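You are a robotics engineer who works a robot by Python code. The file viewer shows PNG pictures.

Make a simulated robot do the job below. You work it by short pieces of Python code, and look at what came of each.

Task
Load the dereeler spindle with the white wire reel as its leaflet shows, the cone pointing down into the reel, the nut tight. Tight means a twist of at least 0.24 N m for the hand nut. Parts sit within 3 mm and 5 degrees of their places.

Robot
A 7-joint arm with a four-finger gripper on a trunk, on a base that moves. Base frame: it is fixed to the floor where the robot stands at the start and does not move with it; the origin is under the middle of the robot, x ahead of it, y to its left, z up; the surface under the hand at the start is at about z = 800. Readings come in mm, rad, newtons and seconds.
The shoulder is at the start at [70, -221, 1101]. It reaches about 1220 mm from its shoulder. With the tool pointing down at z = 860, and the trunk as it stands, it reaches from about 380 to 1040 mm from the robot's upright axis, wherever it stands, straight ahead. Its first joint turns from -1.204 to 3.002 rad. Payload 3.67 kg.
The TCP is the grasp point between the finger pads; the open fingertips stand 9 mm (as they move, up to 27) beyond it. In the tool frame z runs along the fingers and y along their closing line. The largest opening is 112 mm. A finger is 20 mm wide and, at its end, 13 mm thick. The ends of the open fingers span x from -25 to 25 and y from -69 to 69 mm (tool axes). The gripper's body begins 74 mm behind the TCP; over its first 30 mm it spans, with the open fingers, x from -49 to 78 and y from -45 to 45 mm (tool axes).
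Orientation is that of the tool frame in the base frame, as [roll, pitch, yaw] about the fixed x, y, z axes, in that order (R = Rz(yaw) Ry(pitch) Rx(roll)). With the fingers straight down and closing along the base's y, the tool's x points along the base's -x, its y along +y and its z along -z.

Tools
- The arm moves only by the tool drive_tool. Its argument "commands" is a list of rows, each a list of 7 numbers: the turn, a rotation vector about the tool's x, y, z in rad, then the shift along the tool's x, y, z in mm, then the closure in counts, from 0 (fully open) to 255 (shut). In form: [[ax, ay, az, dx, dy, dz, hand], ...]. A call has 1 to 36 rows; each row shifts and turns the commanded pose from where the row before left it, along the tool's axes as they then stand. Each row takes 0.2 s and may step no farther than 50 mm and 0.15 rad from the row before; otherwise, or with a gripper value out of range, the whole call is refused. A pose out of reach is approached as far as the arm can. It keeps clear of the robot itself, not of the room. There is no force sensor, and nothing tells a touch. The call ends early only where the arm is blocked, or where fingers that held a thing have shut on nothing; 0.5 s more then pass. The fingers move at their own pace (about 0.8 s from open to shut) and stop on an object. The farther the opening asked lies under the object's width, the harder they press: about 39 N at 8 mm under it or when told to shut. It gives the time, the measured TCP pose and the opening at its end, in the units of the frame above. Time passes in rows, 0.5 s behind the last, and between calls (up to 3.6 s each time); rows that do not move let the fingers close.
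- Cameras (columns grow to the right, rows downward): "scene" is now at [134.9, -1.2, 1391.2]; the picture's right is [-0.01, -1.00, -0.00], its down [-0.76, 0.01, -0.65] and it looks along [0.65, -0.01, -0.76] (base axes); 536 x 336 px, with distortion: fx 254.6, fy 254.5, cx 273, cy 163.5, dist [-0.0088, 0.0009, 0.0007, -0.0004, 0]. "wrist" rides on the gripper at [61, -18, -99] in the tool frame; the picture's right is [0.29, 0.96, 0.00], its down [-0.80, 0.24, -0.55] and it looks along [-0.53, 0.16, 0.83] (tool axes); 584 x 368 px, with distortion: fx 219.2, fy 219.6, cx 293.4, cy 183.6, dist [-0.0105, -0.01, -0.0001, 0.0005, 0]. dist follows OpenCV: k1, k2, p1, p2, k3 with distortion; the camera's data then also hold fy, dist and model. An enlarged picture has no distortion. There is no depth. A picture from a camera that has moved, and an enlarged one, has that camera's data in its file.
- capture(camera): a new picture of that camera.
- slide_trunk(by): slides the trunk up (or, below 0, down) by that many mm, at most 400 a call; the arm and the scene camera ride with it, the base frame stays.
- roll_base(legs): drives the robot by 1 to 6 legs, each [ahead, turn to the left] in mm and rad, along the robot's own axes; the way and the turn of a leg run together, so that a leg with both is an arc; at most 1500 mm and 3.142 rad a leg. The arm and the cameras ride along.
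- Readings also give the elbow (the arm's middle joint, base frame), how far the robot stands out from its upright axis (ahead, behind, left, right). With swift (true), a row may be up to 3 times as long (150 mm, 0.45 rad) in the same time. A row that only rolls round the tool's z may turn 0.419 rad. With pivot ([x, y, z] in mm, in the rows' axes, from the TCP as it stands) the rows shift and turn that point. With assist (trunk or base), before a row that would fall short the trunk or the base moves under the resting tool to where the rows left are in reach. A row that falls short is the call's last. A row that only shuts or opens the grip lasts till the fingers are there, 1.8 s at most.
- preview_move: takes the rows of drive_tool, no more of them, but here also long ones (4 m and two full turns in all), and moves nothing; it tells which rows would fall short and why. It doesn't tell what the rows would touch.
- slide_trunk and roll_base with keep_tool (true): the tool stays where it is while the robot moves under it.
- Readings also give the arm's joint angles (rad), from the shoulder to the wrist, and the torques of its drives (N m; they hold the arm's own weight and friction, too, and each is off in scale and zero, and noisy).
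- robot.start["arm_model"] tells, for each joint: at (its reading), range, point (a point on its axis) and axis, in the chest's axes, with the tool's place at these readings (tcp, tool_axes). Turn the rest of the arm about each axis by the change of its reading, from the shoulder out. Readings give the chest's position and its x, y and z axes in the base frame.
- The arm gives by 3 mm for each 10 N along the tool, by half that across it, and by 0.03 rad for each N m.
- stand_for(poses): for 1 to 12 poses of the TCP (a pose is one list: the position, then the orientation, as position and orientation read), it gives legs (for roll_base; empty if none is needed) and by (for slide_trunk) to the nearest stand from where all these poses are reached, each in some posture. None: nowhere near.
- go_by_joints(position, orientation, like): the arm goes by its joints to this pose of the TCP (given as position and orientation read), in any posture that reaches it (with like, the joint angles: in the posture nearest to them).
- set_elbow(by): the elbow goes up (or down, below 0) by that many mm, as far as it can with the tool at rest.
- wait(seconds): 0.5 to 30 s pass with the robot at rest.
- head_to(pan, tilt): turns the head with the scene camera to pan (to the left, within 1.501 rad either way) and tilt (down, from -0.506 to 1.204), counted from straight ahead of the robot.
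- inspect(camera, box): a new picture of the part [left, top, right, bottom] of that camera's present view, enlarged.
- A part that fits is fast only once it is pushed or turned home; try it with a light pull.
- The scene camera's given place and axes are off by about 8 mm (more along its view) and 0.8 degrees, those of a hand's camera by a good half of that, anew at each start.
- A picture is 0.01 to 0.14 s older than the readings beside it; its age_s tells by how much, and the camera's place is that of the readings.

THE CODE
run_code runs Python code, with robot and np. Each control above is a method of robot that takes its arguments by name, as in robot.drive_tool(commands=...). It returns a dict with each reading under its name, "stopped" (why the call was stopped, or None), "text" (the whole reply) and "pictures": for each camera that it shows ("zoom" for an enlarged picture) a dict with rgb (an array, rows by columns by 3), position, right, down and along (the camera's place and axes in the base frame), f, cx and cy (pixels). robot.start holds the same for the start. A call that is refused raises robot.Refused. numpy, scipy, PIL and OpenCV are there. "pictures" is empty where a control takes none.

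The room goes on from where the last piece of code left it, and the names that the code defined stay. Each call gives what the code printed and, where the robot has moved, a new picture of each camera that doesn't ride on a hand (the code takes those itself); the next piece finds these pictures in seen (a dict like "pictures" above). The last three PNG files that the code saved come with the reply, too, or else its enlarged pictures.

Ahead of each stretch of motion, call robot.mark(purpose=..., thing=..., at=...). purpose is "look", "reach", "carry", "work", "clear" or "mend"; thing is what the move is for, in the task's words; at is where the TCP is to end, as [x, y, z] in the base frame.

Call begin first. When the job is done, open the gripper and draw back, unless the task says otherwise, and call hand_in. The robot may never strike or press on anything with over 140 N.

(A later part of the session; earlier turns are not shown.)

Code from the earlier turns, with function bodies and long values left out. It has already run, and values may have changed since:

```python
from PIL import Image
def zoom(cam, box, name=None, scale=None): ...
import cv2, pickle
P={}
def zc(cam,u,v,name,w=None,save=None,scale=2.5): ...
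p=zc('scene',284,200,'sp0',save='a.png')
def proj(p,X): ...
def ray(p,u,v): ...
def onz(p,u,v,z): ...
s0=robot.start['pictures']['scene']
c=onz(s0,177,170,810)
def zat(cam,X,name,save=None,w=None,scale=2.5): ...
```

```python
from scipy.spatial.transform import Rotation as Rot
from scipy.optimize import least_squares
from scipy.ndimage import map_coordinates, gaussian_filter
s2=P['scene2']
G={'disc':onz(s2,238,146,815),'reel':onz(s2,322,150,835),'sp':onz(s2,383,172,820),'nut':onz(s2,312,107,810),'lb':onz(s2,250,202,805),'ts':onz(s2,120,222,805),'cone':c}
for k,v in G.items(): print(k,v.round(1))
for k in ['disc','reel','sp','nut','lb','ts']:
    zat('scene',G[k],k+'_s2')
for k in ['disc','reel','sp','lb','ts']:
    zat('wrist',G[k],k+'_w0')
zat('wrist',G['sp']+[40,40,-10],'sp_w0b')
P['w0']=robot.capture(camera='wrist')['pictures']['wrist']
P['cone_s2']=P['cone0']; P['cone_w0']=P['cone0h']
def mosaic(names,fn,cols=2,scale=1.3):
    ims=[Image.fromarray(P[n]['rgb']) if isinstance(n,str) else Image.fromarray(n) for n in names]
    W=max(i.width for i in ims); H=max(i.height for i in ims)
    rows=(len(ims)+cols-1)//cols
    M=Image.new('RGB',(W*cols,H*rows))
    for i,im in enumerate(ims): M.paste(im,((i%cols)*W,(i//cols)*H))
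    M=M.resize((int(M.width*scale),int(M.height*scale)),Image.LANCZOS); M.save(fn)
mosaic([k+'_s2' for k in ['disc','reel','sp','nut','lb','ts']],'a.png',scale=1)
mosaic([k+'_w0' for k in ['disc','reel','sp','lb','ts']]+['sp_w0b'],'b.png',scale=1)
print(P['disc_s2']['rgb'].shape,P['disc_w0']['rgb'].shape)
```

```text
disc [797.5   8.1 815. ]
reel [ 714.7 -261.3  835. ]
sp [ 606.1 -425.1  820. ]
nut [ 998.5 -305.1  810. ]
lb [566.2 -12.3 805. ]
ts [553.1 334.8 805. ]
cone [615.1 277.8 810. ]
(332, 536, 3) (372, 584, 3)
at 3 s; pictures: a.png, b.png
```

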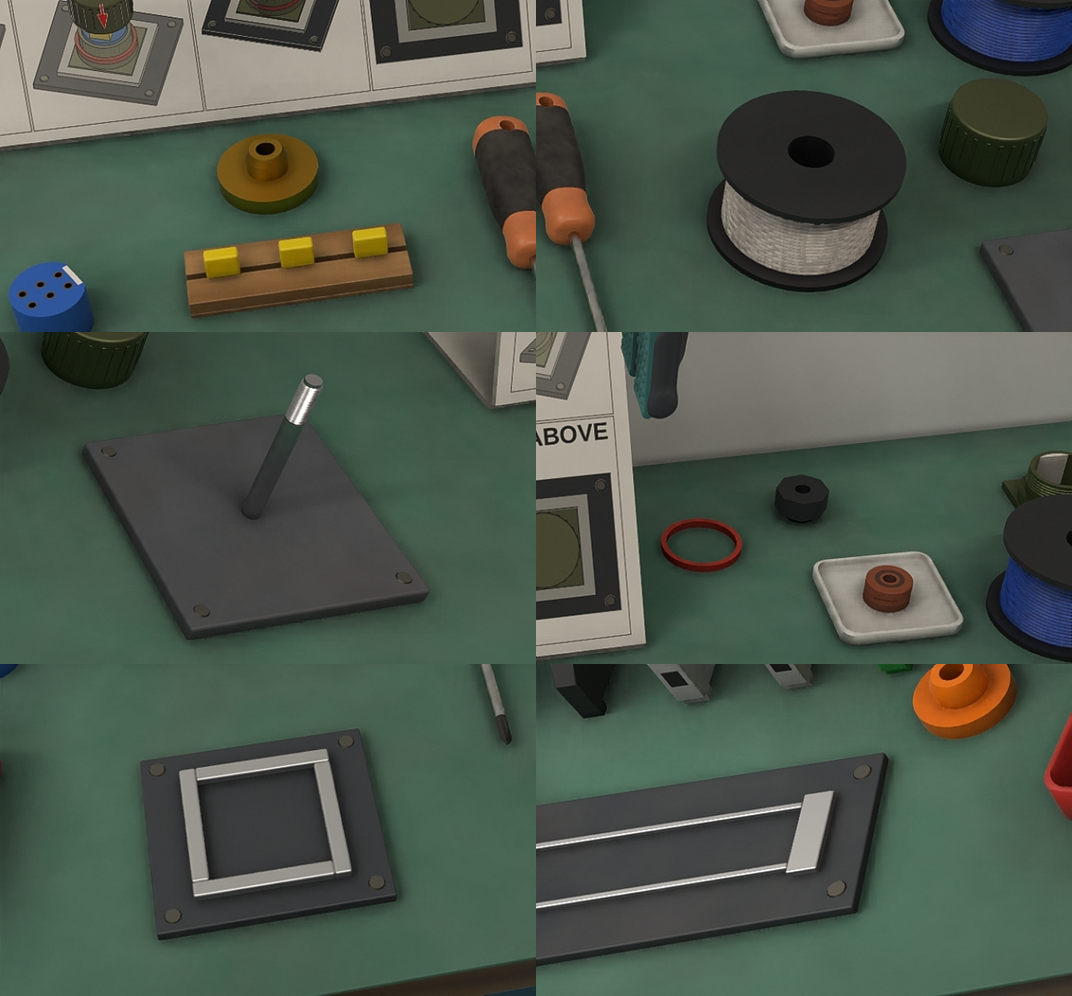

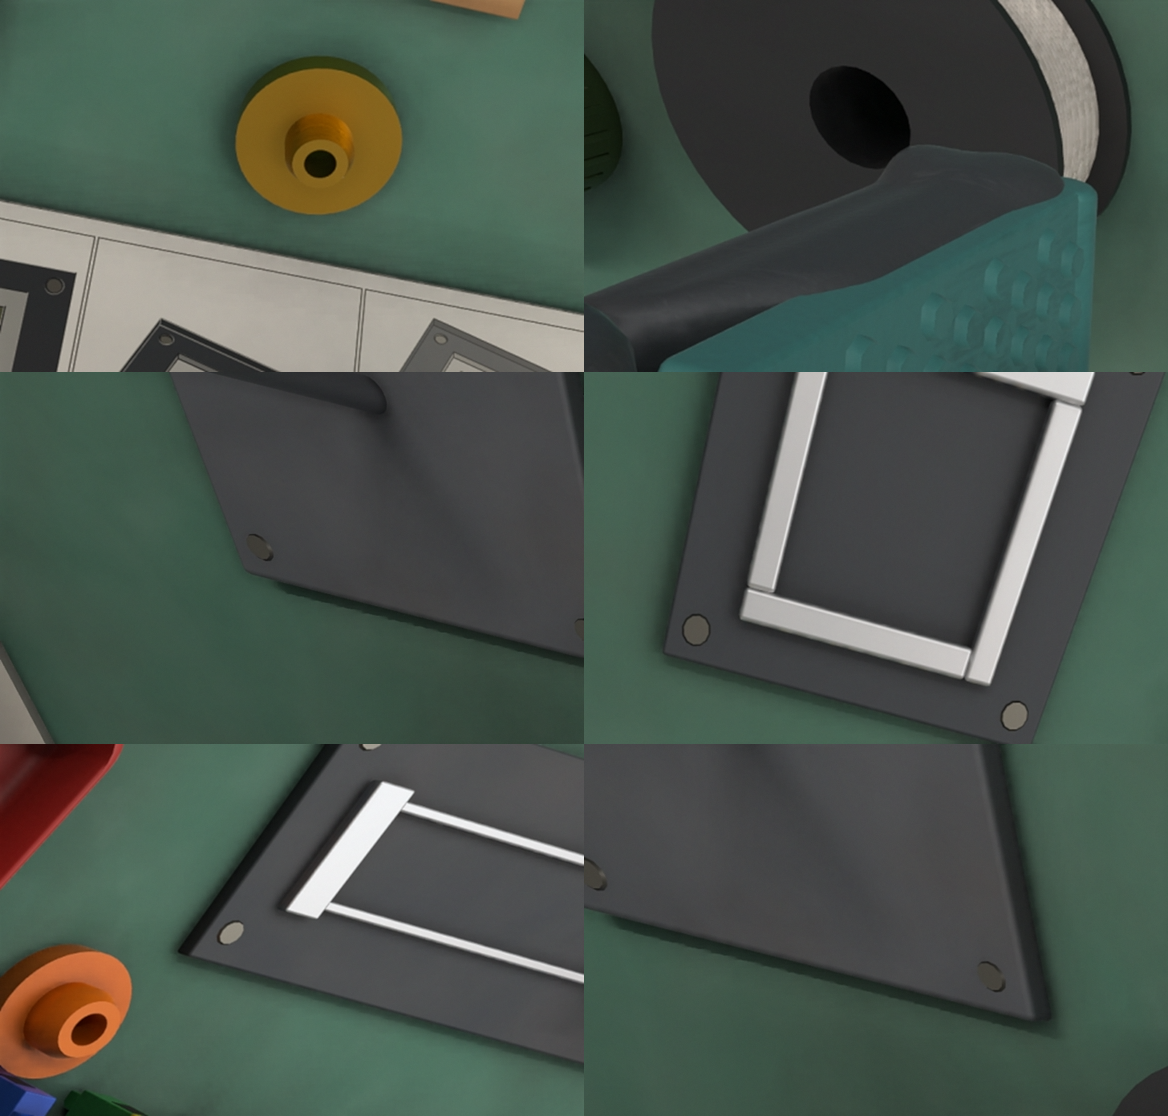

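```python
def circ3(c,r,n=(0,0,1),th=None):
    n=np.array(n,float); n/=np.linalg.norm(n)
    a=np.cross([0,1,0],n) if abs(n[1])<0.9 else np.cross(n,[0,0,1]); a/=np.linalg.norm(a); b=np.cross(n,a)
    if th is None: th=np.linspace(0,2*np.pi,90,endpoint=False)
    return np.array(c)+r*(np.outer(np.cos(th),a)+np.outer(np.sin(th),b))
def onplane(p,u,v,c,n):
    o,d=ray(p,u,v); n=np.array(n,float); return o+d*((np.array(c)-o)@n)/(d@n)
def fitcirc(p,uv,z,r,search=(5,3,2),n=(0,0,1),c0=None,th=None,sign=0,fixr=False,sig=0.8,mask=None):
    # circle in plane through c0 (or z) with normal n
    n=np.array(n,float); n/=np.linalg.norm(n)
    c=onz(p,*uv,z) if c0 is None else (np.array(c0,float) if uv is None else onplane(p,*uv,c0,n))
    a=circ3([0,0,0],1,n,np.array([0,np.pi/2]))
    img=np.stack([gaussian_filter(np.sqrt(p['rgb'][...,k].astype(float)+4),sig) for k in range(3)],-1)
    H,W=img.shape[:2]
    if th is None: th=np.linspace(0,2*np.pi,90,endpoint=False)
    for s in search:
        q=proj(p,circ3(c,r,n,th)); q2=proj(p,circ3(c,r,n,th+0.01)); t=q2-q; t/=np.linalg.norm(t,axis=1)[:,None]
        nn=np.c_[t[:,1],-t[:,0]]; cc=proj(p,c); nn*=np.sign(((q-cc)*nn).sum(1))[:,None]
        ss=np.arange(-s,s+.01,0.2)
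        S=q[:,None,:]+ss[None,:,None]*nn[:,None,:]
        V=np.stack([map_coordinates(img[...,k],[S[...,1],S[...,0]],order=3,mode='nearest') for k in range(3)],-1)
        g=np.gradient(V,axis=1)
        gm=np.linalg.norm(g,axis=2) if sign==0 else sign*g.sum(2)
        j=gm.argmax(1); E=S[np.arange(len(j)),j]; w=gm.max(1)
        ok=(E[:,0]>2)&(E[:,0]<W-3)&(E[:,1]>2)&(E[:,1]<H-3)&(j>0)&(j<len(ss)-1)
        if mask is not None: ok&=mask(E)
        ok&=w>0.3*np.median(w[ok])
        X=np.array([onplane(p,*e,c,n) for e in E[ok]]); xy=(X-c)@a.T
        f=lambda x:np.linalg.norm(xy-x[:2],axis=1)-(r if fixr else x[2])
        px=np.linalg.norm(c-p['position'])/p['f']
        sol=least_squares(f,[0,0,r],loss='cauchy',f_scale=0.5*px)
        c=c+sol.x[:2]@a
        if not fixr: r=sol.x[2]
    res=f(sol.x)
    return dict(c=c,r=r,uv=proj(p,c),n=n,med=np.median(abs(res)),N=int(ok.sum()),E=E[ok])
def draw(p,curves,scale=2,pts=None):
    im=cv2.resize(p['rgb'],None,fx=scale,fy=scale,interpolation=cv2.INTER_CUBIC).copy()
    for C in curves:
        q=(np.atleast_2d(proj(p,C))+0.5)*scale-0.5
        for x,y in q:
            if abs(x)<1e4 and abs(y)<1e4: cv2.circle(im,(int(round(x)),int(round(y))),1 if len(q)>1 else 3,(255,0,255),-1)
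    return im
OBS=[] # (landmark, picture name, uv)
def ob(l,name,uv,z,r,**k):
    f=fitcirc(P[name],uv,z,r,**k); 
    global OBS
    OBS=[o for o in OBS if not(o[0]==l and o[1]==name)]
    OBS.append((l,name,f['uv'])); print(l,name,f['c'].round(1),round(f['r'],2),round(f['med'],2),f['N'],(f['uv']-uv).round(1)); return f
ob('discH','disc_s2',(265,149),830,5)
ob('discH','disc_w0',(320,163),830,5)
ob('discH','disc0',(605/2.5,346/2.5),830,5)
ob('reelH','reel_s2',(811-536,151),855,11)
ob('reelH','reel_w0',(860-584,117),855,11)
ob('coneH','cone_s2',(652/2.5,357/2.5),825,5)
ob('coneH','cone_w0',(898/2.5,373/2.5),825,5)
ob('spA','sp_s2',(109,452-332),809,3.5,search=(3,2))
ob('spA','sp0',(313/2.5,443/2.5),809,3.5,search=(3,2))
ob('spA','sp_w0b',(990-584,976-744),809,3.5,search=(3,2))
ob('spB','sp_s2',(201,610-332),809,3.5,search=(3,2))
ob('spB','sp0',(618/2.5,747/2.5),809,3.5,search=(3,2))
ob('spC','sp_s2',(404,577-332),809,3.5,search=(3,2))
ob('spC','sp0',(1007/2.5,516/2.5),809,3.5,search=(3,2))
ob('spD','sp_w0',(259,547-372),809,3.5,search=(3,2))
ob('lbA','lb_s2',(157,769-664),807,3.5,search=(3,2))
ob('lbA','lb_w0',(1015-584,716-372),807,3.5,search=(3,2))
ob('lbB','lb_s2',(346,741-664),807,3.5,search=(3,2))
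ob('lbB','lb_w0',(696-584,630-372),807,3.5,search=(3,2))
ob('tsA','ts_s2',(862-536,771-664),807,3.5,search=(3,2))
ob('tsA','ts_w0',(231,933-744),807,3.5,search=(3,2))
ob('nutH','nut_s2',(802-536,489-332),824,4.5,search=(3,2))
ob('nutH','nut0',(652/2.5,347/2.5),824,4.5,search=(3,2))
ob('spT','sp_s2',(313,381-332),915,4,search=(3,2))
ob('spT','sp0',(673/2.5,153/2.5),915,4,search=(3,2))
```

```text
discH disc_s2 [795.8   8.4 830. ] 5.35 0.0 90 [-0.1 -0.5]
discH disc_w0 [778.2  12.  830. ] 5.34 0.0 90 [-0.3  0.6]
discH disc0 [803.5   3.6 830. ] 5.44 0.0 90 [-0.3 -0.6]
reelH reel_s2 [ 704.9 -259.6  855. ] 12.5 0.12 90 [-0.3  0.2]
reelH reel_w0 [ 689.3 -256.1  855. ] 11.76 0.11 41 [ 0.3 -1.9]
coneH cone_s2 [619.1 277.2 825. ] 5.52 0.02 90 [-0.3 -0.2]
coneH cone_w0 [595.7 278.3 825. ] 5.42 0.02 90 [-0.2 -0.2]
spA sp_s2 [ 660.6 -362.8  809. ] 4.11 0.05 82 [-0.8 -0.8]
spA sp0 [ 669.2 -370.4  809. ] 4.14 0.02 84 [-0.1  0. ]
spA sp_w0b [ 647.7 -361.   809. ] 4.04 0.04 64 [0.7 0.3]
spB sp_s2 [ 549.2 -367.1  809. ] 4.05 0.01 82 [0.1 0.4]
spB sp0 [ 556.9 -374.9  809. ] 4.07 0.02 90 [-0.4  0.3]
spC sp_s2 [ 554.  -476.5  809. ] 4.05 0.02 80 [-0.6  0.4]
spC sp0 [ 562.2 -485.5  809. ] 4.09 0.02 90 [-0.3  0.3]
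spD sp_w0 [ 654.5 -471.2  809. ] 4.04 0.05 86 [0.3 0.1]
lbA lb_s2 [609.3  38.8 807. ] 3.43 0.08 90 [-0.5 -0. ]
lbA lb_w0 [589.7  40.5 807. ] 3.46 0.01 90 [-0.7 -0.4]
lbB lb_s2 [613.2 -55.5 807. ] 3.38 0.06 90 [-0.5 -0.4]
lbB lb_w0 [595.5 -53.7 807. ] 3.44 0.01 90 [-0.2 -0.3]
tsA ts_s2 [580.  315.8 807. ] 3.45 0.06 90 [-0.6  0.1]
tsA ts_w0 [555.8 316.7 807. ] 3.53 0.04 90 [ 0.3 -0.4]
nutH nut_s2 [ 989.3 -300.3  824. ] 5.14 0.02 90 [ 0.3 -0.4]
nutH nut0 [1001.8 -307.2  824. ] 5.23 0.06 90 [-0.2 -0.4]
spT sp_s2 [ 595.5 -411.5  915. ] 4.88 0.26 82 [-0. -0.]
spT sp0 [ 605.3 -421.5  915. ] 3.95 0.06 84 [-0.4 -0.7]
at 3 s; pictures: none, as the robot has not moved
```

```python
def camtype(p): return 's' if p['rgb'].shape[1]==536 else 'w'
CAL={'s':np.zeros(6),'w':np.zeros(6)}
def corr(p,cal=None):
    cal=(cal or CAL)[camtype(p)]
    R=np.c_[p['right'],p['down'],p['along']]
    U,_,Vt=np.linalg.svd(R); R=U@Vt
    q=dict(p); q['position']=p['position']+R@cal[:3]
    R2=R@Rot.from_rotvec(cal[3:6]).as_matrix()
    q['right'],q['down'],q['along']=R2.T
    return q
L={}
def BA(verbose=True,extra=None):
    names=sorted({o[0] for o in OBS})
    for n in names:
        if n not in L:
            o=[o for o in OBS if o[0]==n][0]; L[n]=onz(P[o[1]],*o[2],915 if n=='spT' else 815)
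    # one small pose error per standpoint
    key=lambda p:tuple(np.round(np.r_[p['position'],p['along']*100],1))
    views=sorted({key(P[o[1]]) for o in OBS}); vi={v:i for i,v in enumerate(views)}
    N=len(names); x0=np.r_[CAL['s'],CAL['w'],np.concatenate([L[n] for n in names]),np.zeros(6*len(views))]
    def f(x):
        cal={'s':x[:6],'w':x[6:12]}; X={n:x[12+3*i:15+3*i] for i,n in enumerate(names)}
        V=x[12+3*N:].reshape(-1,6)
        r=[x[:6]/[5,5,8,.009,.009,.009],x[6:12]/[3,3,4.5,.005,.005,.005],(V/[.25,.25,.25,.0008,.0008,.0008]).ravel()]
        cache={}
        for l,nm,uv in OBS:
            if nm not in cache:
                p=P[nm]; t=camtype(p); cache[nm]=corr(p,{t:cal[t]+V[vi[key(p)]]})
            r.append((proj(cache[nm],X[l])-uv)/0.7)
        for grp in [['spA','spB','spC','spD'],['lbA','lbB','lbC','lbD']]:
            g=[X[k][2] for k in grp if k in X]; r.append((np.array(g)-np.mean(g))/0.1)
        r.append((X['spT'][:2]-(X['spA']+X['spB']+X['spC']+X['spD'])[:2]/4)/0.2)
        r.append((X['spA']+X['spC']-X['spB']-X['spD'])/0.1)
        r.append([(np.linalg.norm(X['spA']-X['spB'])-np.linalg.norm(X['spC']-X['spB']))/0.1,(np.linalg.norm(X['spA']-X['spC'])-np.linalg.norm(X['spD']-X['spB']))/0.1])
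        r.append([(X['nutH'][2]-X['spA'][2]-14)/5])
        if extra: r.append(extra(X))
        return np.concatenate(r)
    sol=least_squares(f,x0,x_scale='jac')
    cov=np.linalg.inv(sol.jac.T@sol.jac); sd=np.sqrt(np.diag(cov))
    CAL['s']=sol.x[:6];CAL['w']=sol.x[6:12]
    for i,n in enumerate(names):
        L[n]=sol.x[12+3*i:15+3*i]
        if verbose: print(n,L[n].round(1),sd[12+3*i:15+3*i].round(1))
    np.set_printoptions(suppress=True)
    print('s',CAL['s'].round(4),sd[:6].round(4));print('w',CAL['w'].round(4),sd[6:12].round(4)); print('chi2',2*sol.cost,len(sol.fun)-len(x0), 'max',abs(sol.fun).max())
    if verbose: print(sol.x[12+3*N:].reshape(-1,6).round(4))
    return sol
sol=BA()
```

```text
coneH [596.4 273.3 828.4] [4.2 4.1 5.8]
discH [779.9  10.  828.2] [5.8 3.1 6. ]
lbA [590.   37.3 811.7] [4.1 2.7 5.8]
lbB [595.5 -56.  811.7] [4.1 2.5 5.8]
nutH [ 967.4 -292.4  828.2] [9.9 4.4 7.3]
reelH [ 687.3 -255.6  861.7] [4.7 3.  5.4]
spA [ 646.4 -359.9  815.1] [4.6 3.4 5.7]
spB [ 537.2 -366.4  815.1] [3.8 3.3 5.7]
spC [ 543.7 -475.6  815.1] [4.  4.  5.7]
spD [ 652.9 -469.1  815.1] [4.8 4.1 5.7]
spT [ 595.1 -417.8  910. ] [4.3 3.7 5. ]
tsA [557.  310.8 811. ] [4.  4.4 6. ]
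s [ 3.5617  0.5821 -7.7666 -0.012  -0.0025 -0.0152] [1.9196 2.7161 2.6208 0.0029 0.0032 0.0027]
w [-1.2298  0.0765 -0.9042 -0.     -0.0029  0.0006] [2.4422 2.7575 3.942  0.0043 0.0032 0.003 ]
chi2 9.400885499216693 28 max 1.690548535863281
[[ 0.0094  0.0429 -0.015  -0.0003 -0.      0.    ]
 [-0.0005 -0.0414  0.0074  0.0002  0.     -0.0001]
 [-0.0085  0.0005 -0.0028 -0.     -0.0001  0.    ]]
at 3 s; pictures: none, as the robot has not moved
```

```python
def axfit(name,l,uv,z,r,**k):
    p=corr(P[name]); f=fitcirc(p,uv,z,r,**k)
    o,d=ray(p,*f['uv']); c=L[l] if isinstance(l,str) else l
    t=((c[:2]-o[:2])@d[:2])/(d[:2]@d[:2]); X=o+t*d
    rr=f['r']*t/np.linalg.norm(f['c']-o)
    print(name,'z',X[2].round(1),'dz',(X[2]-c[2]).round(1),'r',round(rr,2),'off',np.linalg.norm(X[:2]-c[:2]).round(2),'med',round(f['med'],2),f['N']); return X,rr
def rev(c,prof,n=(0,0,1)):
    n=np.array(n,float)
    return [circ3(np.array(c)+n*dz,r,n) for dz,r in prof]
def ax(name,l,dz,r,**k):
    p=corr(P[name]); c=L[l]+[0,0,dz]; return axfit(name,l,proj(p,c),c[2],r,**k)
def near(name,l,half=1.2,far=False):
    d=P[name]['position']-L[l]; a=np.arctan2(d[1],d[0])+(np.pi if far else 0); return a+np.linspace(-half,half,60)
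for nm in ['cone_s2','cone_w0']:
    ax(nm,'coneH',0,5.4); ax(nm,'coneH',0,9); ax(nm,'coneH',-14,22,search=(8,4,2));ax(nm,'coneH',-14,13,search=(5,3,2),th=near(nm,'coneH',1.5)); ax(nm,'coneH',-24,22,search=(6,4,2),th=near(nm,'coneH',1.4))
for nm in ['disc_s2','disc_w0','disc0']:
    ax(nm,'discH',0,5.4); ax(nm,'discH',0,9); ax(nm,'discH',-15,27,search=(8,4,2)); ax(nm,'discH',-15,11.5,search=(3,2),th=near(nm,'discH',1.5));ax(nm,'discH',-24,27,search=(5,3,2),th=near(nm,'discH',1.4))
for nm in ['reel_s2','reel0']:
    ax(nm,'reelH',0,12); ax(nm,'reelH',0,50,search=(8,4,2),th=near(nm,'reelH',1.5,True)); ax(nm,'reelH',-57,50,search=(6,4,2),th=near(nm,'reelH',1.4))
ims=[draw(corr(P['cone_s2']),rev(L['coneH'],[(0,5.4),(0,9),(-14,13),(-14,22),(-24,22)]),1.3),
draw(corr(P['disc0']),rev(L['discH'],[(0,5.4),(0,9),(-14,11.5),(-14,27),(-24,27)]),1.3),
draw(corr(P['reel0']),rev(L['reelH'],[(0,12),(0,50),(-57,50)]),1.3),
draw(corr(P['sp0']),rev(L['spT'],[(0,4),(-3,5),(-28,5),(-96,5)]),1.3)]
mosaic(ims,'a.png',scale=1)
```

```text
cone_s2 z 828.2 dz -0.1 r 5.41 off 0.12 med 0.0 90
cone_s2 z 828.3 dz -0.1 r 9.53 off 0.16 med 0.02 80
cone_s2 z 814.4 dz -14.0 r 21.98 off 0.1 med 0.0 90
cone_s2 z 814.2 dz -14.2 r 11.82 off 0.04 med 0.01 60
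cone_s2 z 804.5 dz -23.9 r 21.86 off 0.12 med 0.0 60
cone_w0 z 828.4 dz 0.0 r 5.37 off 0.0 med 0.01 90
cone_w0 z 828.4 dz 0.0 r 9.51 off 0.01 med 0.01 74
cone_w0 z 814.5 dz -13.9 r 21.97 off 0.03 med 0.0 90
cone_w0 z 814.3 dz -14.1 r 11.79 off 0.07 med 0.01 58
cone_w0 z 804.7 dz -23.7 r 21.92 off 0.08 med 0.0 60
disc_s2 z 827.9 dz -0.3 r 5.29 off 0.01 med 0.01 90
disc_s2 z 827.1 dz -1.1 r 7.33 off 2.07 med 0.28 73
disc_s2 z 813.9 dz -14.3 r 28.86 off 0.04 med 0.0 90
disc_s2 z 813.7 dz -14.5 r 11.79 off 0.0 med 0.02 60
disc_s2 z 804.0 dz -24.2 r 28.76 off 0.01 med 0.01 59
disc_w0 z 828.3 dz 0.1 r 5.38 off 0.07 med 0.0 90
disc_w0 z 828.1 dz -0.1 r 9.45 off 0.08 med 0.01 62
disc_w0 z 814.3 dz -13.9 r 28.95 off 0.05 med 0.0 90
disc_w0 z 813.4 dz -14.8 r 11.39 off 0.24 med 0.03 57
disc_w0 z 804.3 dz -23.9 r 28.78 off 0.04 med 0.03 49
disc0 z 828.5 dz 0.3 r 5.33 off 0.19 med 0.0 90
disc0 z 828.4 dz 0.2 r 9.45 off 0.13 med 0.01 90
disc0 z 814.4 dz -13.8 r 28.84 off 0.13 med 0.02 90
disc0 z 814.1 dz -14.1 r 11.78 off 0.14 med 0.1 60
disc0 z 804.5 dz -23.7 r 28.82 off 0.1 med 0.01 59
reel_s2 z 861.5 dz -0.2 r 12.26 off 0.18 med 0.01 90
reel_s2 z 861.5 dz -0.2 r 49.54 off 0.2 med 0.01 60
reel_s2 z 805.8 dz -55.8 r 49.61 off 0.21 med 0.01 60
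reel0 z 862.2 dz 0.6 r 12.25 off 0.27 med 0.0 90
reel0 z 862.1 dz 0.4 r 49.52 off 0.3 med 0.01 60
reel0 z 806.7 dz -54.9 r 49.54 off 0.28 med 0.01 60
at 3 s; pictures: a.png
```

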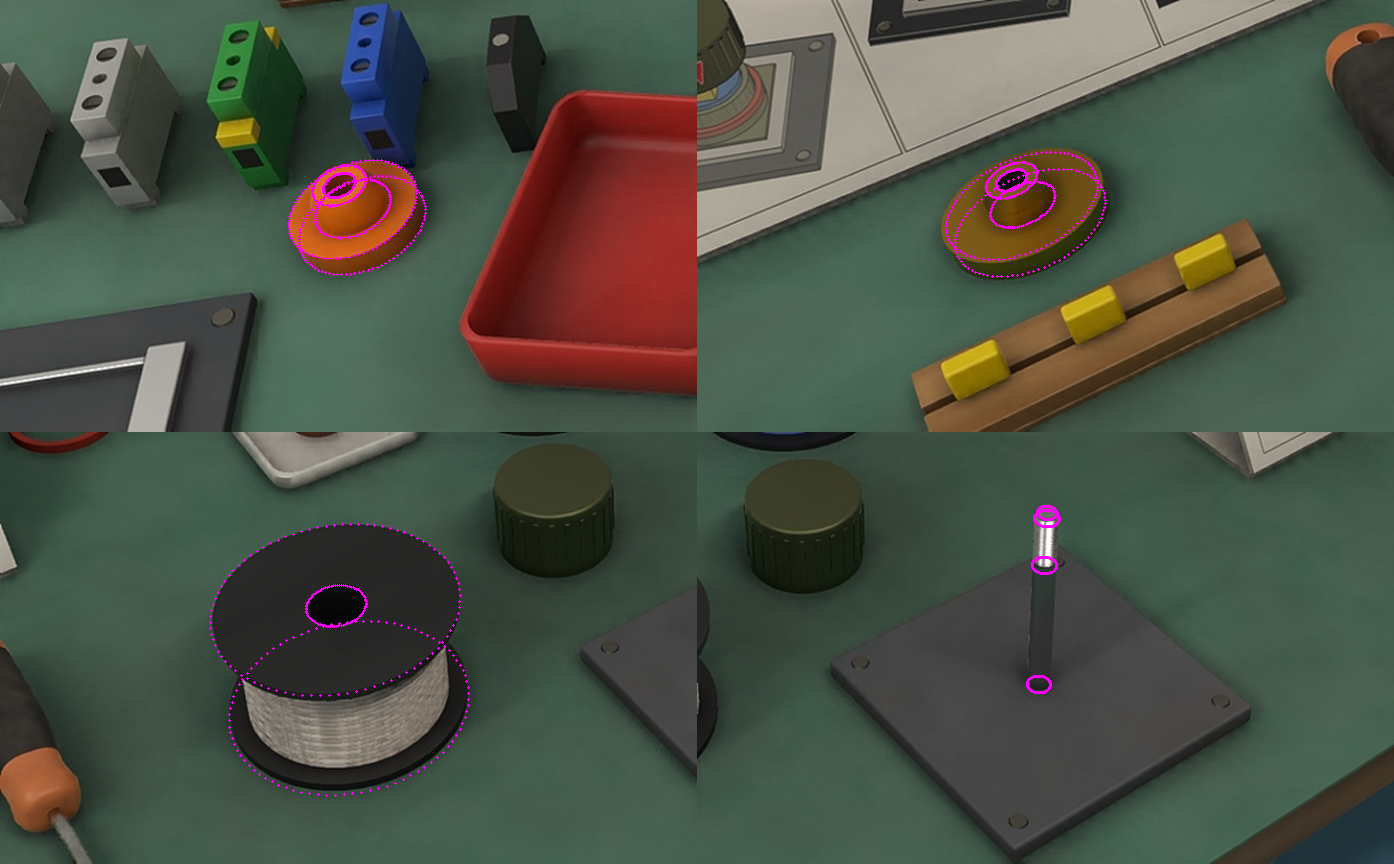

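```python
def tri(obs):
    A=np.zeros((3,3));b=np.zeros(3);rs=[]
    for nm,uv in obs:
        o,d=ray(corr(P[nm]),*uv); M=np.eye(3)-np.outer(d,d);A+=M;b+=M@o;rs.append((o,M))
    X=np.linalg.solve(A,b); return X,max(np.linalg.norm(M@(X-o)) for o,M in rs)
s=lambda u,v:((u+.5)/2.5-.5,(v+.5)/2.5-.5)
for n,a,b in [('blue top front R',(723,152),(762,627)),('blue top front L',(656,159),(836,648)),('blue sh R',(737,223),(730,539)),('blue sh L',(673,231),(808,559)),('green top R',(466,187),(1079,704)),('green top L',(398,195),(1154,726)),('black sh R',(995,210),(361,448)),('black sh L',(947,214),(421,463))]:
    X,e=tri([('cone_s2',s(*a)),('cone_w0',s(*b))]); print(n,X.round(1),round(e,2))
ZT=804.5
def ortho(p,x0,x1,y0,y1,z,res=1.0):
    xs=np.arange(x1,x0,-res); ys=np.arange(y1,y0,-res)
    Y,X=np.meshgrid(ys,xs); q=proj(p,np.c_[X.ravel(),Y.ravel(),np.full(X.size,z)]).reshape(*X.shape,2).astype(np.float32)
    im=cv2.remap(p['rgb'],q[...,0],q[...,1],cv2.INTER_CUBIC).copy()
    for x in range(int(np.ceil(x0/50))*50,int(x1),50):
        r=int((x1-x)/res); cv2.line(im,(0,r),(im.shape[1],r),(255,255,0),1); cv2.putText(im,str(x),(2,r-2),0,0.45,(255,255,255),1)
    for y in range(int(np.ceil(y0/50))*50,int(y1),50):
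        r=int((y1-y)/res); cv2.line(im,(r,0),(r,im.shape[0]),(255,255,0),1); cv2.putText(im,str(y),(r+2,12),0,0.45,(255,255,255),1)
    return im
zat('scene',[570,220,810],'tray_s',w=150); zat('wrist',[570,200,810],'tray_w',w=200)
mosaic(['tray_s','tray_w'],'b.png',cols=1,scale=2)
Image.fromarray(ortho(corr(P['scene2']),400,1100,-750,500,ZT)).save('a.png')
```

```text
blue top front R [625.4 258.6 851.7] 0.51
blue top front L [625.4 270.6 851. ] 0.0
blue sh R [619.  259.1 838.2] 0.3
blue sh L [618.4 270.6 838.2] 0.13
green top R [622.7 304.1 851.5] 0.19
green top L [622.7 316.3 851. ] 0.04
black sh R [623.6 214.7 828.9] 0.02
black sh L [623.2 223.3 829.3] 0.29
at 3 s; pictures: b.png, a.png
```

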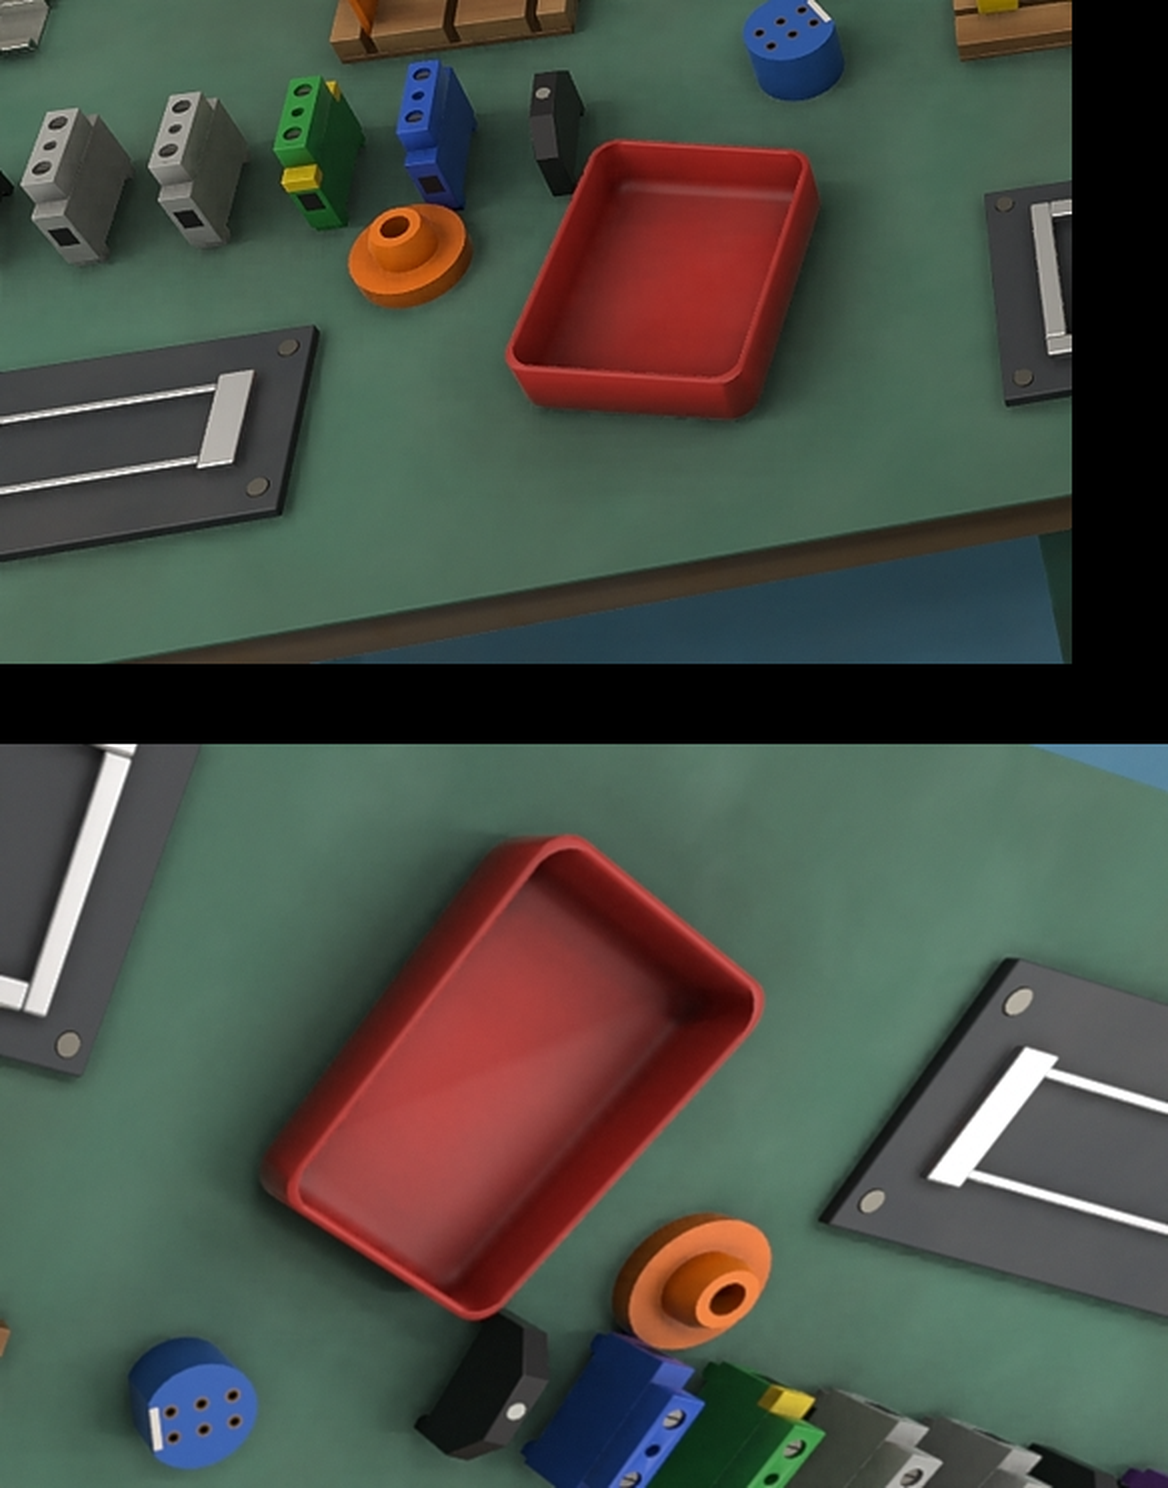

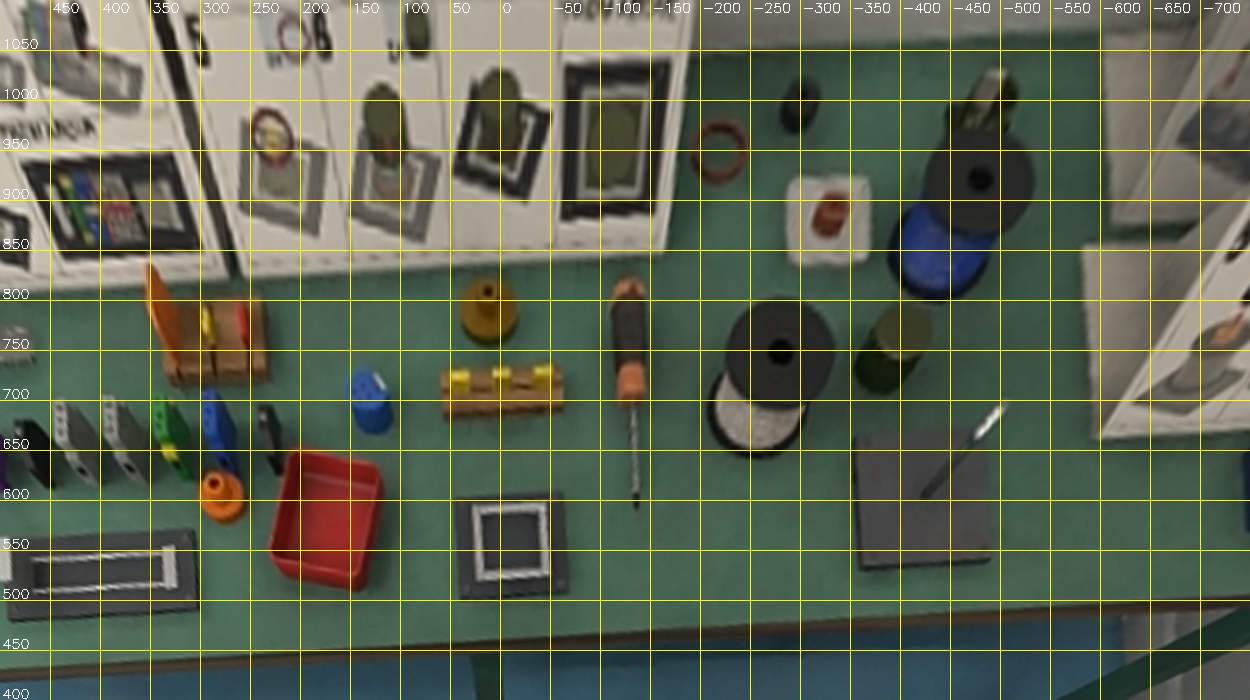

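```python
s2_=lambda u,v:((u+.5)/2-.5,(v+.5)/2-.5)
for n,a,b in [('tray near L',(510,358),(757,998-744)),('tray near R',(735,380),(565,842-744)),('tray far L',(603,144),(477,1315-744)),('tray far R',(803,154),(294,1200-744)),('ts corner far',(314,326),(838,1222-744)),('ts stop far R',(253,371),(936,1180-744)),('ts stop near R',(232,463),(1030,1049-744))]:
    X,e=tri([('tray_s',s2_(*a)),('tray_w',s2_(*b))]); print(n,X.round(1),round(e,2))
print('edge',onz(corr(P['tray_s']),*s2_(1070,497),ZT),onz(corr(P['tray_s']),*s2_(130,660),ZT),onz(corr(P['sp0']),*s(1338,602),ZT),onz(corr(P['sp0']),*s(990,828),ZT))
print('wall',onz(corr(P['nut0']),*s(180,408),ZT),onz(corr(P['nut0']),*s(1338,5),ZT))
AM=robot.start['arm_model']; q0=np.array(AM['at']); LIM=np.array(AM['range']); PT=np.array(AM['point']); AX=np.array(AM['axis'])
def fk(q,chest=(1.1,-0.9,1100.5)):
    R=np.eye(3);t=np.zeros(3);pts=[];axs=[]
    for i in range(7):
        pts.append(R@PT[i]+t+chest); axs.append(R@AX[i])
        Ri=Rot.from_rotvec(AX[i]/np.linalg.norm(AX[i])*(q[i]-q0[i])).as_matrix()
        t=t+R@(PT[i]-Ri@PT[i]); R=R@Ri
    return R@np.array(AM['tcp'])+t+chest, R@np.array(AM['tool_axes']).T, np.array(pts), np.array(axs)
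RD=np.diag([-1.,1,-1])
def Rz(a): return Rot.from_euler('z',a,degrees=True).as_matrix()
def Ry(a): return Rot.from_euler('y',a,degrees=True).as_matrix()
def ori(head=0,tilt=0,roll=0): # tool tilted by tilt from straight down toward heading; roll 0 = camera on the under/near side
    return Rz(head)@Ry(-tilt)@RD@Rz(roll)
def ik(p,R,qi,chest=(1.1,-0.9,1100.5),w=0.5):
    def f(q):
        a,b,_,_=fk(q,chest); return np.r_[a-p,300*Rot.from_matrix(b@R.T).as_rotvec(),w*(q-qi)]
    so=least_squares(f,np.clip(qi,LIM[:,0]+.02,LIM[:,1]-.02),bounds=(LIM[:,0]+.01,LIM[:,1]-.01))
    return so.x,np.linalg.norm(so.fun[:6])
for nm,p,R in [('disc',[780,10,826],ori()),('sp',[595,-418,900],ori()),('nut',[967,-292,830],ori()),('cone vert',[596,273,830],ori()),
  ('cone 70 camup',[570,273,838],ori(0,70,180)),('edge 90 camdown',[500,-200,857],ori(0,90,0)),('edge 90 y=80',[490,80,857],ori(20,90,0)),('edge 90 y=-540',[520,-540,857],ori(-20,90,0)),('sp 90',[590,-418,910],ori(-30,90,0)),('mid 70',[570,-250,840],ori(0,70,180))]:
    qi=q0.copy()
    if 'camup' in nm or 'mid' in nm: qi[6]-=3.1
    q,e=ik(np.array(p,float),R,qi); print(nm,q.round(2),round(e,1),'elbow',fk(q)[2][3].round(0))
```

```text
tray near L [522.6 214.3 835.5] 1.54
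tray near R [505.9 135.9 833.2] 1.6
tray far L [624.1 195.4 832.7] 0.8
tray far R [608.4 116.  834.2] 0.85
ts corner far [565.3 303.3 811.9] 0.71
ts stop far R [545.5 319.8 815.1] 1.08
ts stop near R [506.8 317.6 813.9] 0.74
edge [457.95257266  17.54334653 804.5       ] [439.34975299 336.42289151 804.5       ] [ 492.18272325 -527.53159905  804.5       ] [ 485.80303558 -423.8849342   804.5       ]
wall [1044.25256537 -183.01297402  804.5       ] [1065.25139297 -559.82937533  804.5       ]
disc [ 2.26 -0.13  0.32  1.61 -0.27 -0.68  0.51] 0.0 elbow [ 490. -143. 1400.]
sp [ 2.69  0.44 -0.16  2.11 -0.6  -0.58  0.17] 0.0 elbow [ 308. -447. 1507.]
nut [ 2.01  0.22  0.24  1.06 -0.37 -0.99  0.11] 0.0 elbow [ 547. -327. 1285.]
cone vert [ 2.34 -0.39  0.68  1.68 -0.41 -0.66  1.07] 0.0 elbow [ 429.   -2. 1409.]
cone 70 camup [ 2.03 -0.39  0.92  2.   -2.32 -1.63 -0.54] 0.0 elbow [ 503.    3. 1287.]
edge 90 camdown [ 1.96 -0.39 -0.03  2.5   0.46  2.    0.4 ] 73.9 elbow [ 531.  -25. 1248.]
edge 90 y=80 [ 2.09 -0.39  0.53  2.49  0.26  2.   -0.16] 18.8 elbow [ 498.   -7. 1308.]
edge 90 y=-540 [ 2.46  0.98 -0.45  2.43 -0.64  1.69 -0.48] 0.0 elbow [ 271. -663. 1293.]
sp 90 [ 2.1  -0.27 -0.38  2.5   0.49  1.65  0.57] 0.0 elbow [ 525.  -99. 1325.]
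mid 70 [ 2.06 -0.39 -0.29  2.5   0.03  1.62 -2.66] 38.5 elbow [ 514.  -33. 1299.]
at 3 s; pictures: none, as the robot has not moved
```

```python
def pose(r): return np.array(r['position'],float), Rot.from_euler('xyz',r['orientation']).as_matrix()
def rows_from(p,R,wps):
    rows=[]
    for p2,R2,g in wps:
        p2=np.array(p2,float)
        rows.append([*map(float,Rot.from_matrix(R.T@R2).as_rotvec()),*map(float,R.T@(p2-p)),int(round(g))]); p,R=p2,R2
    return rows
p_,R_=pose(robot.start)
def pv(wps):
    r=robot.preview_move(commands=rows_from(p_,R_,[(a,b,0) for a,b in wps])); print(r['text']); return r
pre=[([595,-418,960],ori()),([581,273,900],ori()),([581,273,832],ori()),([581,273,930],ori())]
print('right')
r=pv(pre+[([560,-100,1000],ori(-90,45,90)),([540,-580,960],ori(-5,90,180)),([540,-580,842],ori(-5,90,180)),([560,-580,845],ori(-5,45,180)),([578,-580,842],ori(-5,0,180)),([578,-580,960],ori(-5,0,180)),([595,-400,960],ori(-70,90,180)),([595,-400,905],ori(-70,90,180))])
print(r.keys())
print('left')
r=pv(pre+[([540,273,960],ori(90,45,-90)),([480,272,930],ori(3,90,180)),([480,272,842],ori(3,90,180)),([500,272,845],ori(3,45,180)),([518,272,842],ori(3,0,180)),([518,272,960],ori(3,0,180)),([595,-400,960],ori(-70,90,180)),([595,-400,905],ori(-70,90,180))])
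print('mid')
r=pv(pre+[([560,0,1000],ori(-90,45,90)),([530,-280,960],ori(-10,90,180)),([530,-280,842],ori(-10,90,180)),([550,-280,845],ori(-10,45,180)),([568,-280,842],ori(-10,0,180))])
```

```text
right
would fall short: row 5, 6, 7, 8, 9, 10, 11, 12 (row 5: the arm would meet the robot's body; short by 197.0 mm and 1.623 rad; another posture of the arm reaches the last pose; with assist the robot looks for a place from which the rows are in reach)
dict_keys(['stopped', 'text', 'would fall short', 'pictures'])
left
would fall short: row 6, 7, 8 (row 6: the arm would meet the robot's body; short by 5.0 mm and 0.14 rad; another posture of the arm reaches the last pose; with assist the robot looks for a place from which the rows are in reach)
mid
would fall short: row 5, 6, 7, 8, 9 (row 5: the arm would meet the robot's body; short by 151.0 mm and 1.676 rad; another posture of the arm reaches the last pose; with assist the robot looks for a place from which the rows are in reach)
at 3 s; pictures: scene
```

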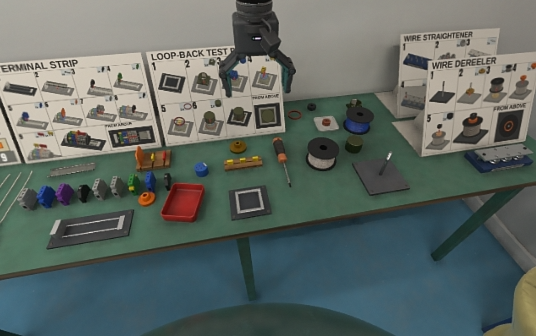

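```python
for hd,y in [(-5,-580),(-15,-580),(-15,-620),(3,-620)]:
  for via in [ori(-90,45,-90),ori(90,45,90)]:
    print('right',hd,y)
    r=pv(pre+[([600,-100,1000],via),([540,y,960],ori(hd,90,180)),([540,y,842],ori(hd,90,180)),([560,y,845],ori(hd,45,180)),([578,y,842],ori(hd,0,180)),([578,y,960],ori(hd,0,180)),([595,-400,960],ori(-70,90,180)),([595,-400,905],ori(-70,90,180))])
for via in [ori(-90,45,-90),ori(90,45,90)]:
  for hd in [3,15]:
    print('left',hd)
    r=pv(pre+[([540,273,960],via),([480,272,930],ori(hd,90,180)),([480,272,842],ori(hd,90,180)),([500,272,845],ori(hd,45,180)),([518,272,842],ori(hd,0,180)),([518,272,960],ori(hd,0,180)),([595,-400,960],ori(-70,90,180)),([595,-400,905],ori(-70,90,180))])
  print('mid')
  r=pv(pre+[([600,0,1000],via),([530,-280,960],ori(-10,90,180)),([530,-280,842],ori(-10,90,180)),([550,-280,845],ori(-10,45,180)),([568,-280,842],ori(-10,0,180))])
```

```text
right -5 -580
would fall short: row 6, 7, 8, 9, 10, 11 (row 6: joint 4 at its end (1 is at the shoulder); short by 225.0 mm and 1.187 rad; another posture of the arm reaches the last pose; with assist the robot looks for a place from which the rows are in reach)
right -5 -580
every row is in reach
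right -15 -580
would fall short: row 6, 7, 8, 9, 10, 11, 12 (row 6: joint 4 at its end (1 is at the shoulder); short by 200.0 mm and 0.995 rad; another posture of the arm reaches the last pose; with assist the robot looks for a place from which the rows are in reach)
right -15 -580
every row is in reach
right -15 -620
would fall short: row 6, 7, 9, 10, 11, 12 (row 6: joint 4 at its end (1 is at the shoulder); short by 216.0 mm and 0.995 rad; another posture of the arm reaches the last pose; with assist the robot looks for a place from which the rows are in reach)
right -15 -620
every row is in reach
right 3 -620
would fall short: row 6, 7, 8, 9, 10, 11 (row 6: joint 4 at its end (1 is at the shoulder); short by 263.0 mm and 1.309 rad; another posture of the arm reaches the last pose; with assist the robot looks for a place from which the rows are in reach)
right 3 -620
every row is in reach
left 3
would fall short: row 6, 7, 8, 9 (row 6: the arm would meet the robot's body; short by 64.0 mm and 2.513 rad; another posture of the arm reaches the last pose; with assist the robot looks for a place from which the rows are in reach)
left 15
would fall short: row 6, 7, 8, 9, 10, 11, 12 (row 6: the arm would meet the robot's body; short by 64.0 mm and 2.653 rad; another posture of the arm reaches the last pose; with assist the robot looks for a place from which the rows are in reach)
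mid
would fall short: row 6, 7, 8, 9 (row 6: joint 4 at its end (1 is at the shoulder); short by 90.0 mm and 0.768 rad; another posture of the arm reaches the last pose; with assist the robot looks for a place from which the rows are in reach)
left 3
would fall short: row 8, 9, 10, 11, 12 (row 8: the arm would meet the robot's body; short by 5.0 mm and 0.209 rad; another posture of the arm reaches the last pose; with assist the robot looks for a place from which the rows are in reach)
left 15
every row is in reach
mid
would fall short: row 6, 7, 8, 9 (row 6: joint 4 at its end (1 is at the shoulder); short by 153.0 mm and 1.431 rad; another posture of the arm reaches the last pose; with assist the robot looks for a place from which the rows are in reach)
at 3 s; pictures: scene
```

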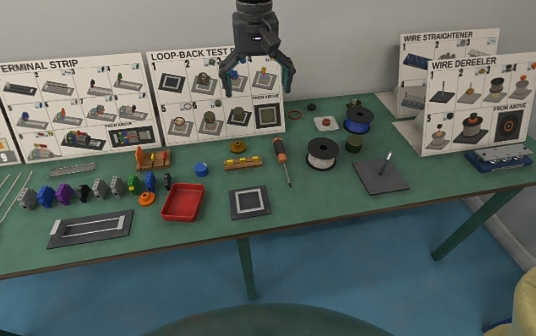

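```python
ST=robot.start
def tipview(st,zt,fn,cams=('wrist','scene')):
    p,R=pose(st); g=st['finger_gap']/2; ims=[]
    for cam in cams:
        for sy in (-1,1):
            q=corr(zat(cam,p+R@[0,sy*g,zt],'tip_%s%d'%(cam,sy),w=200 if cam=='wrist' else None))
            ims.append(draw(q,[p+R@[x,sy*g,zt] for x in (-25,-5,5,25)],1.4))
    mosaic(ims,fn,scale=1)
tipview(ST,9,'a.png')
```

```text
at 3 s; pictures: a.png
```

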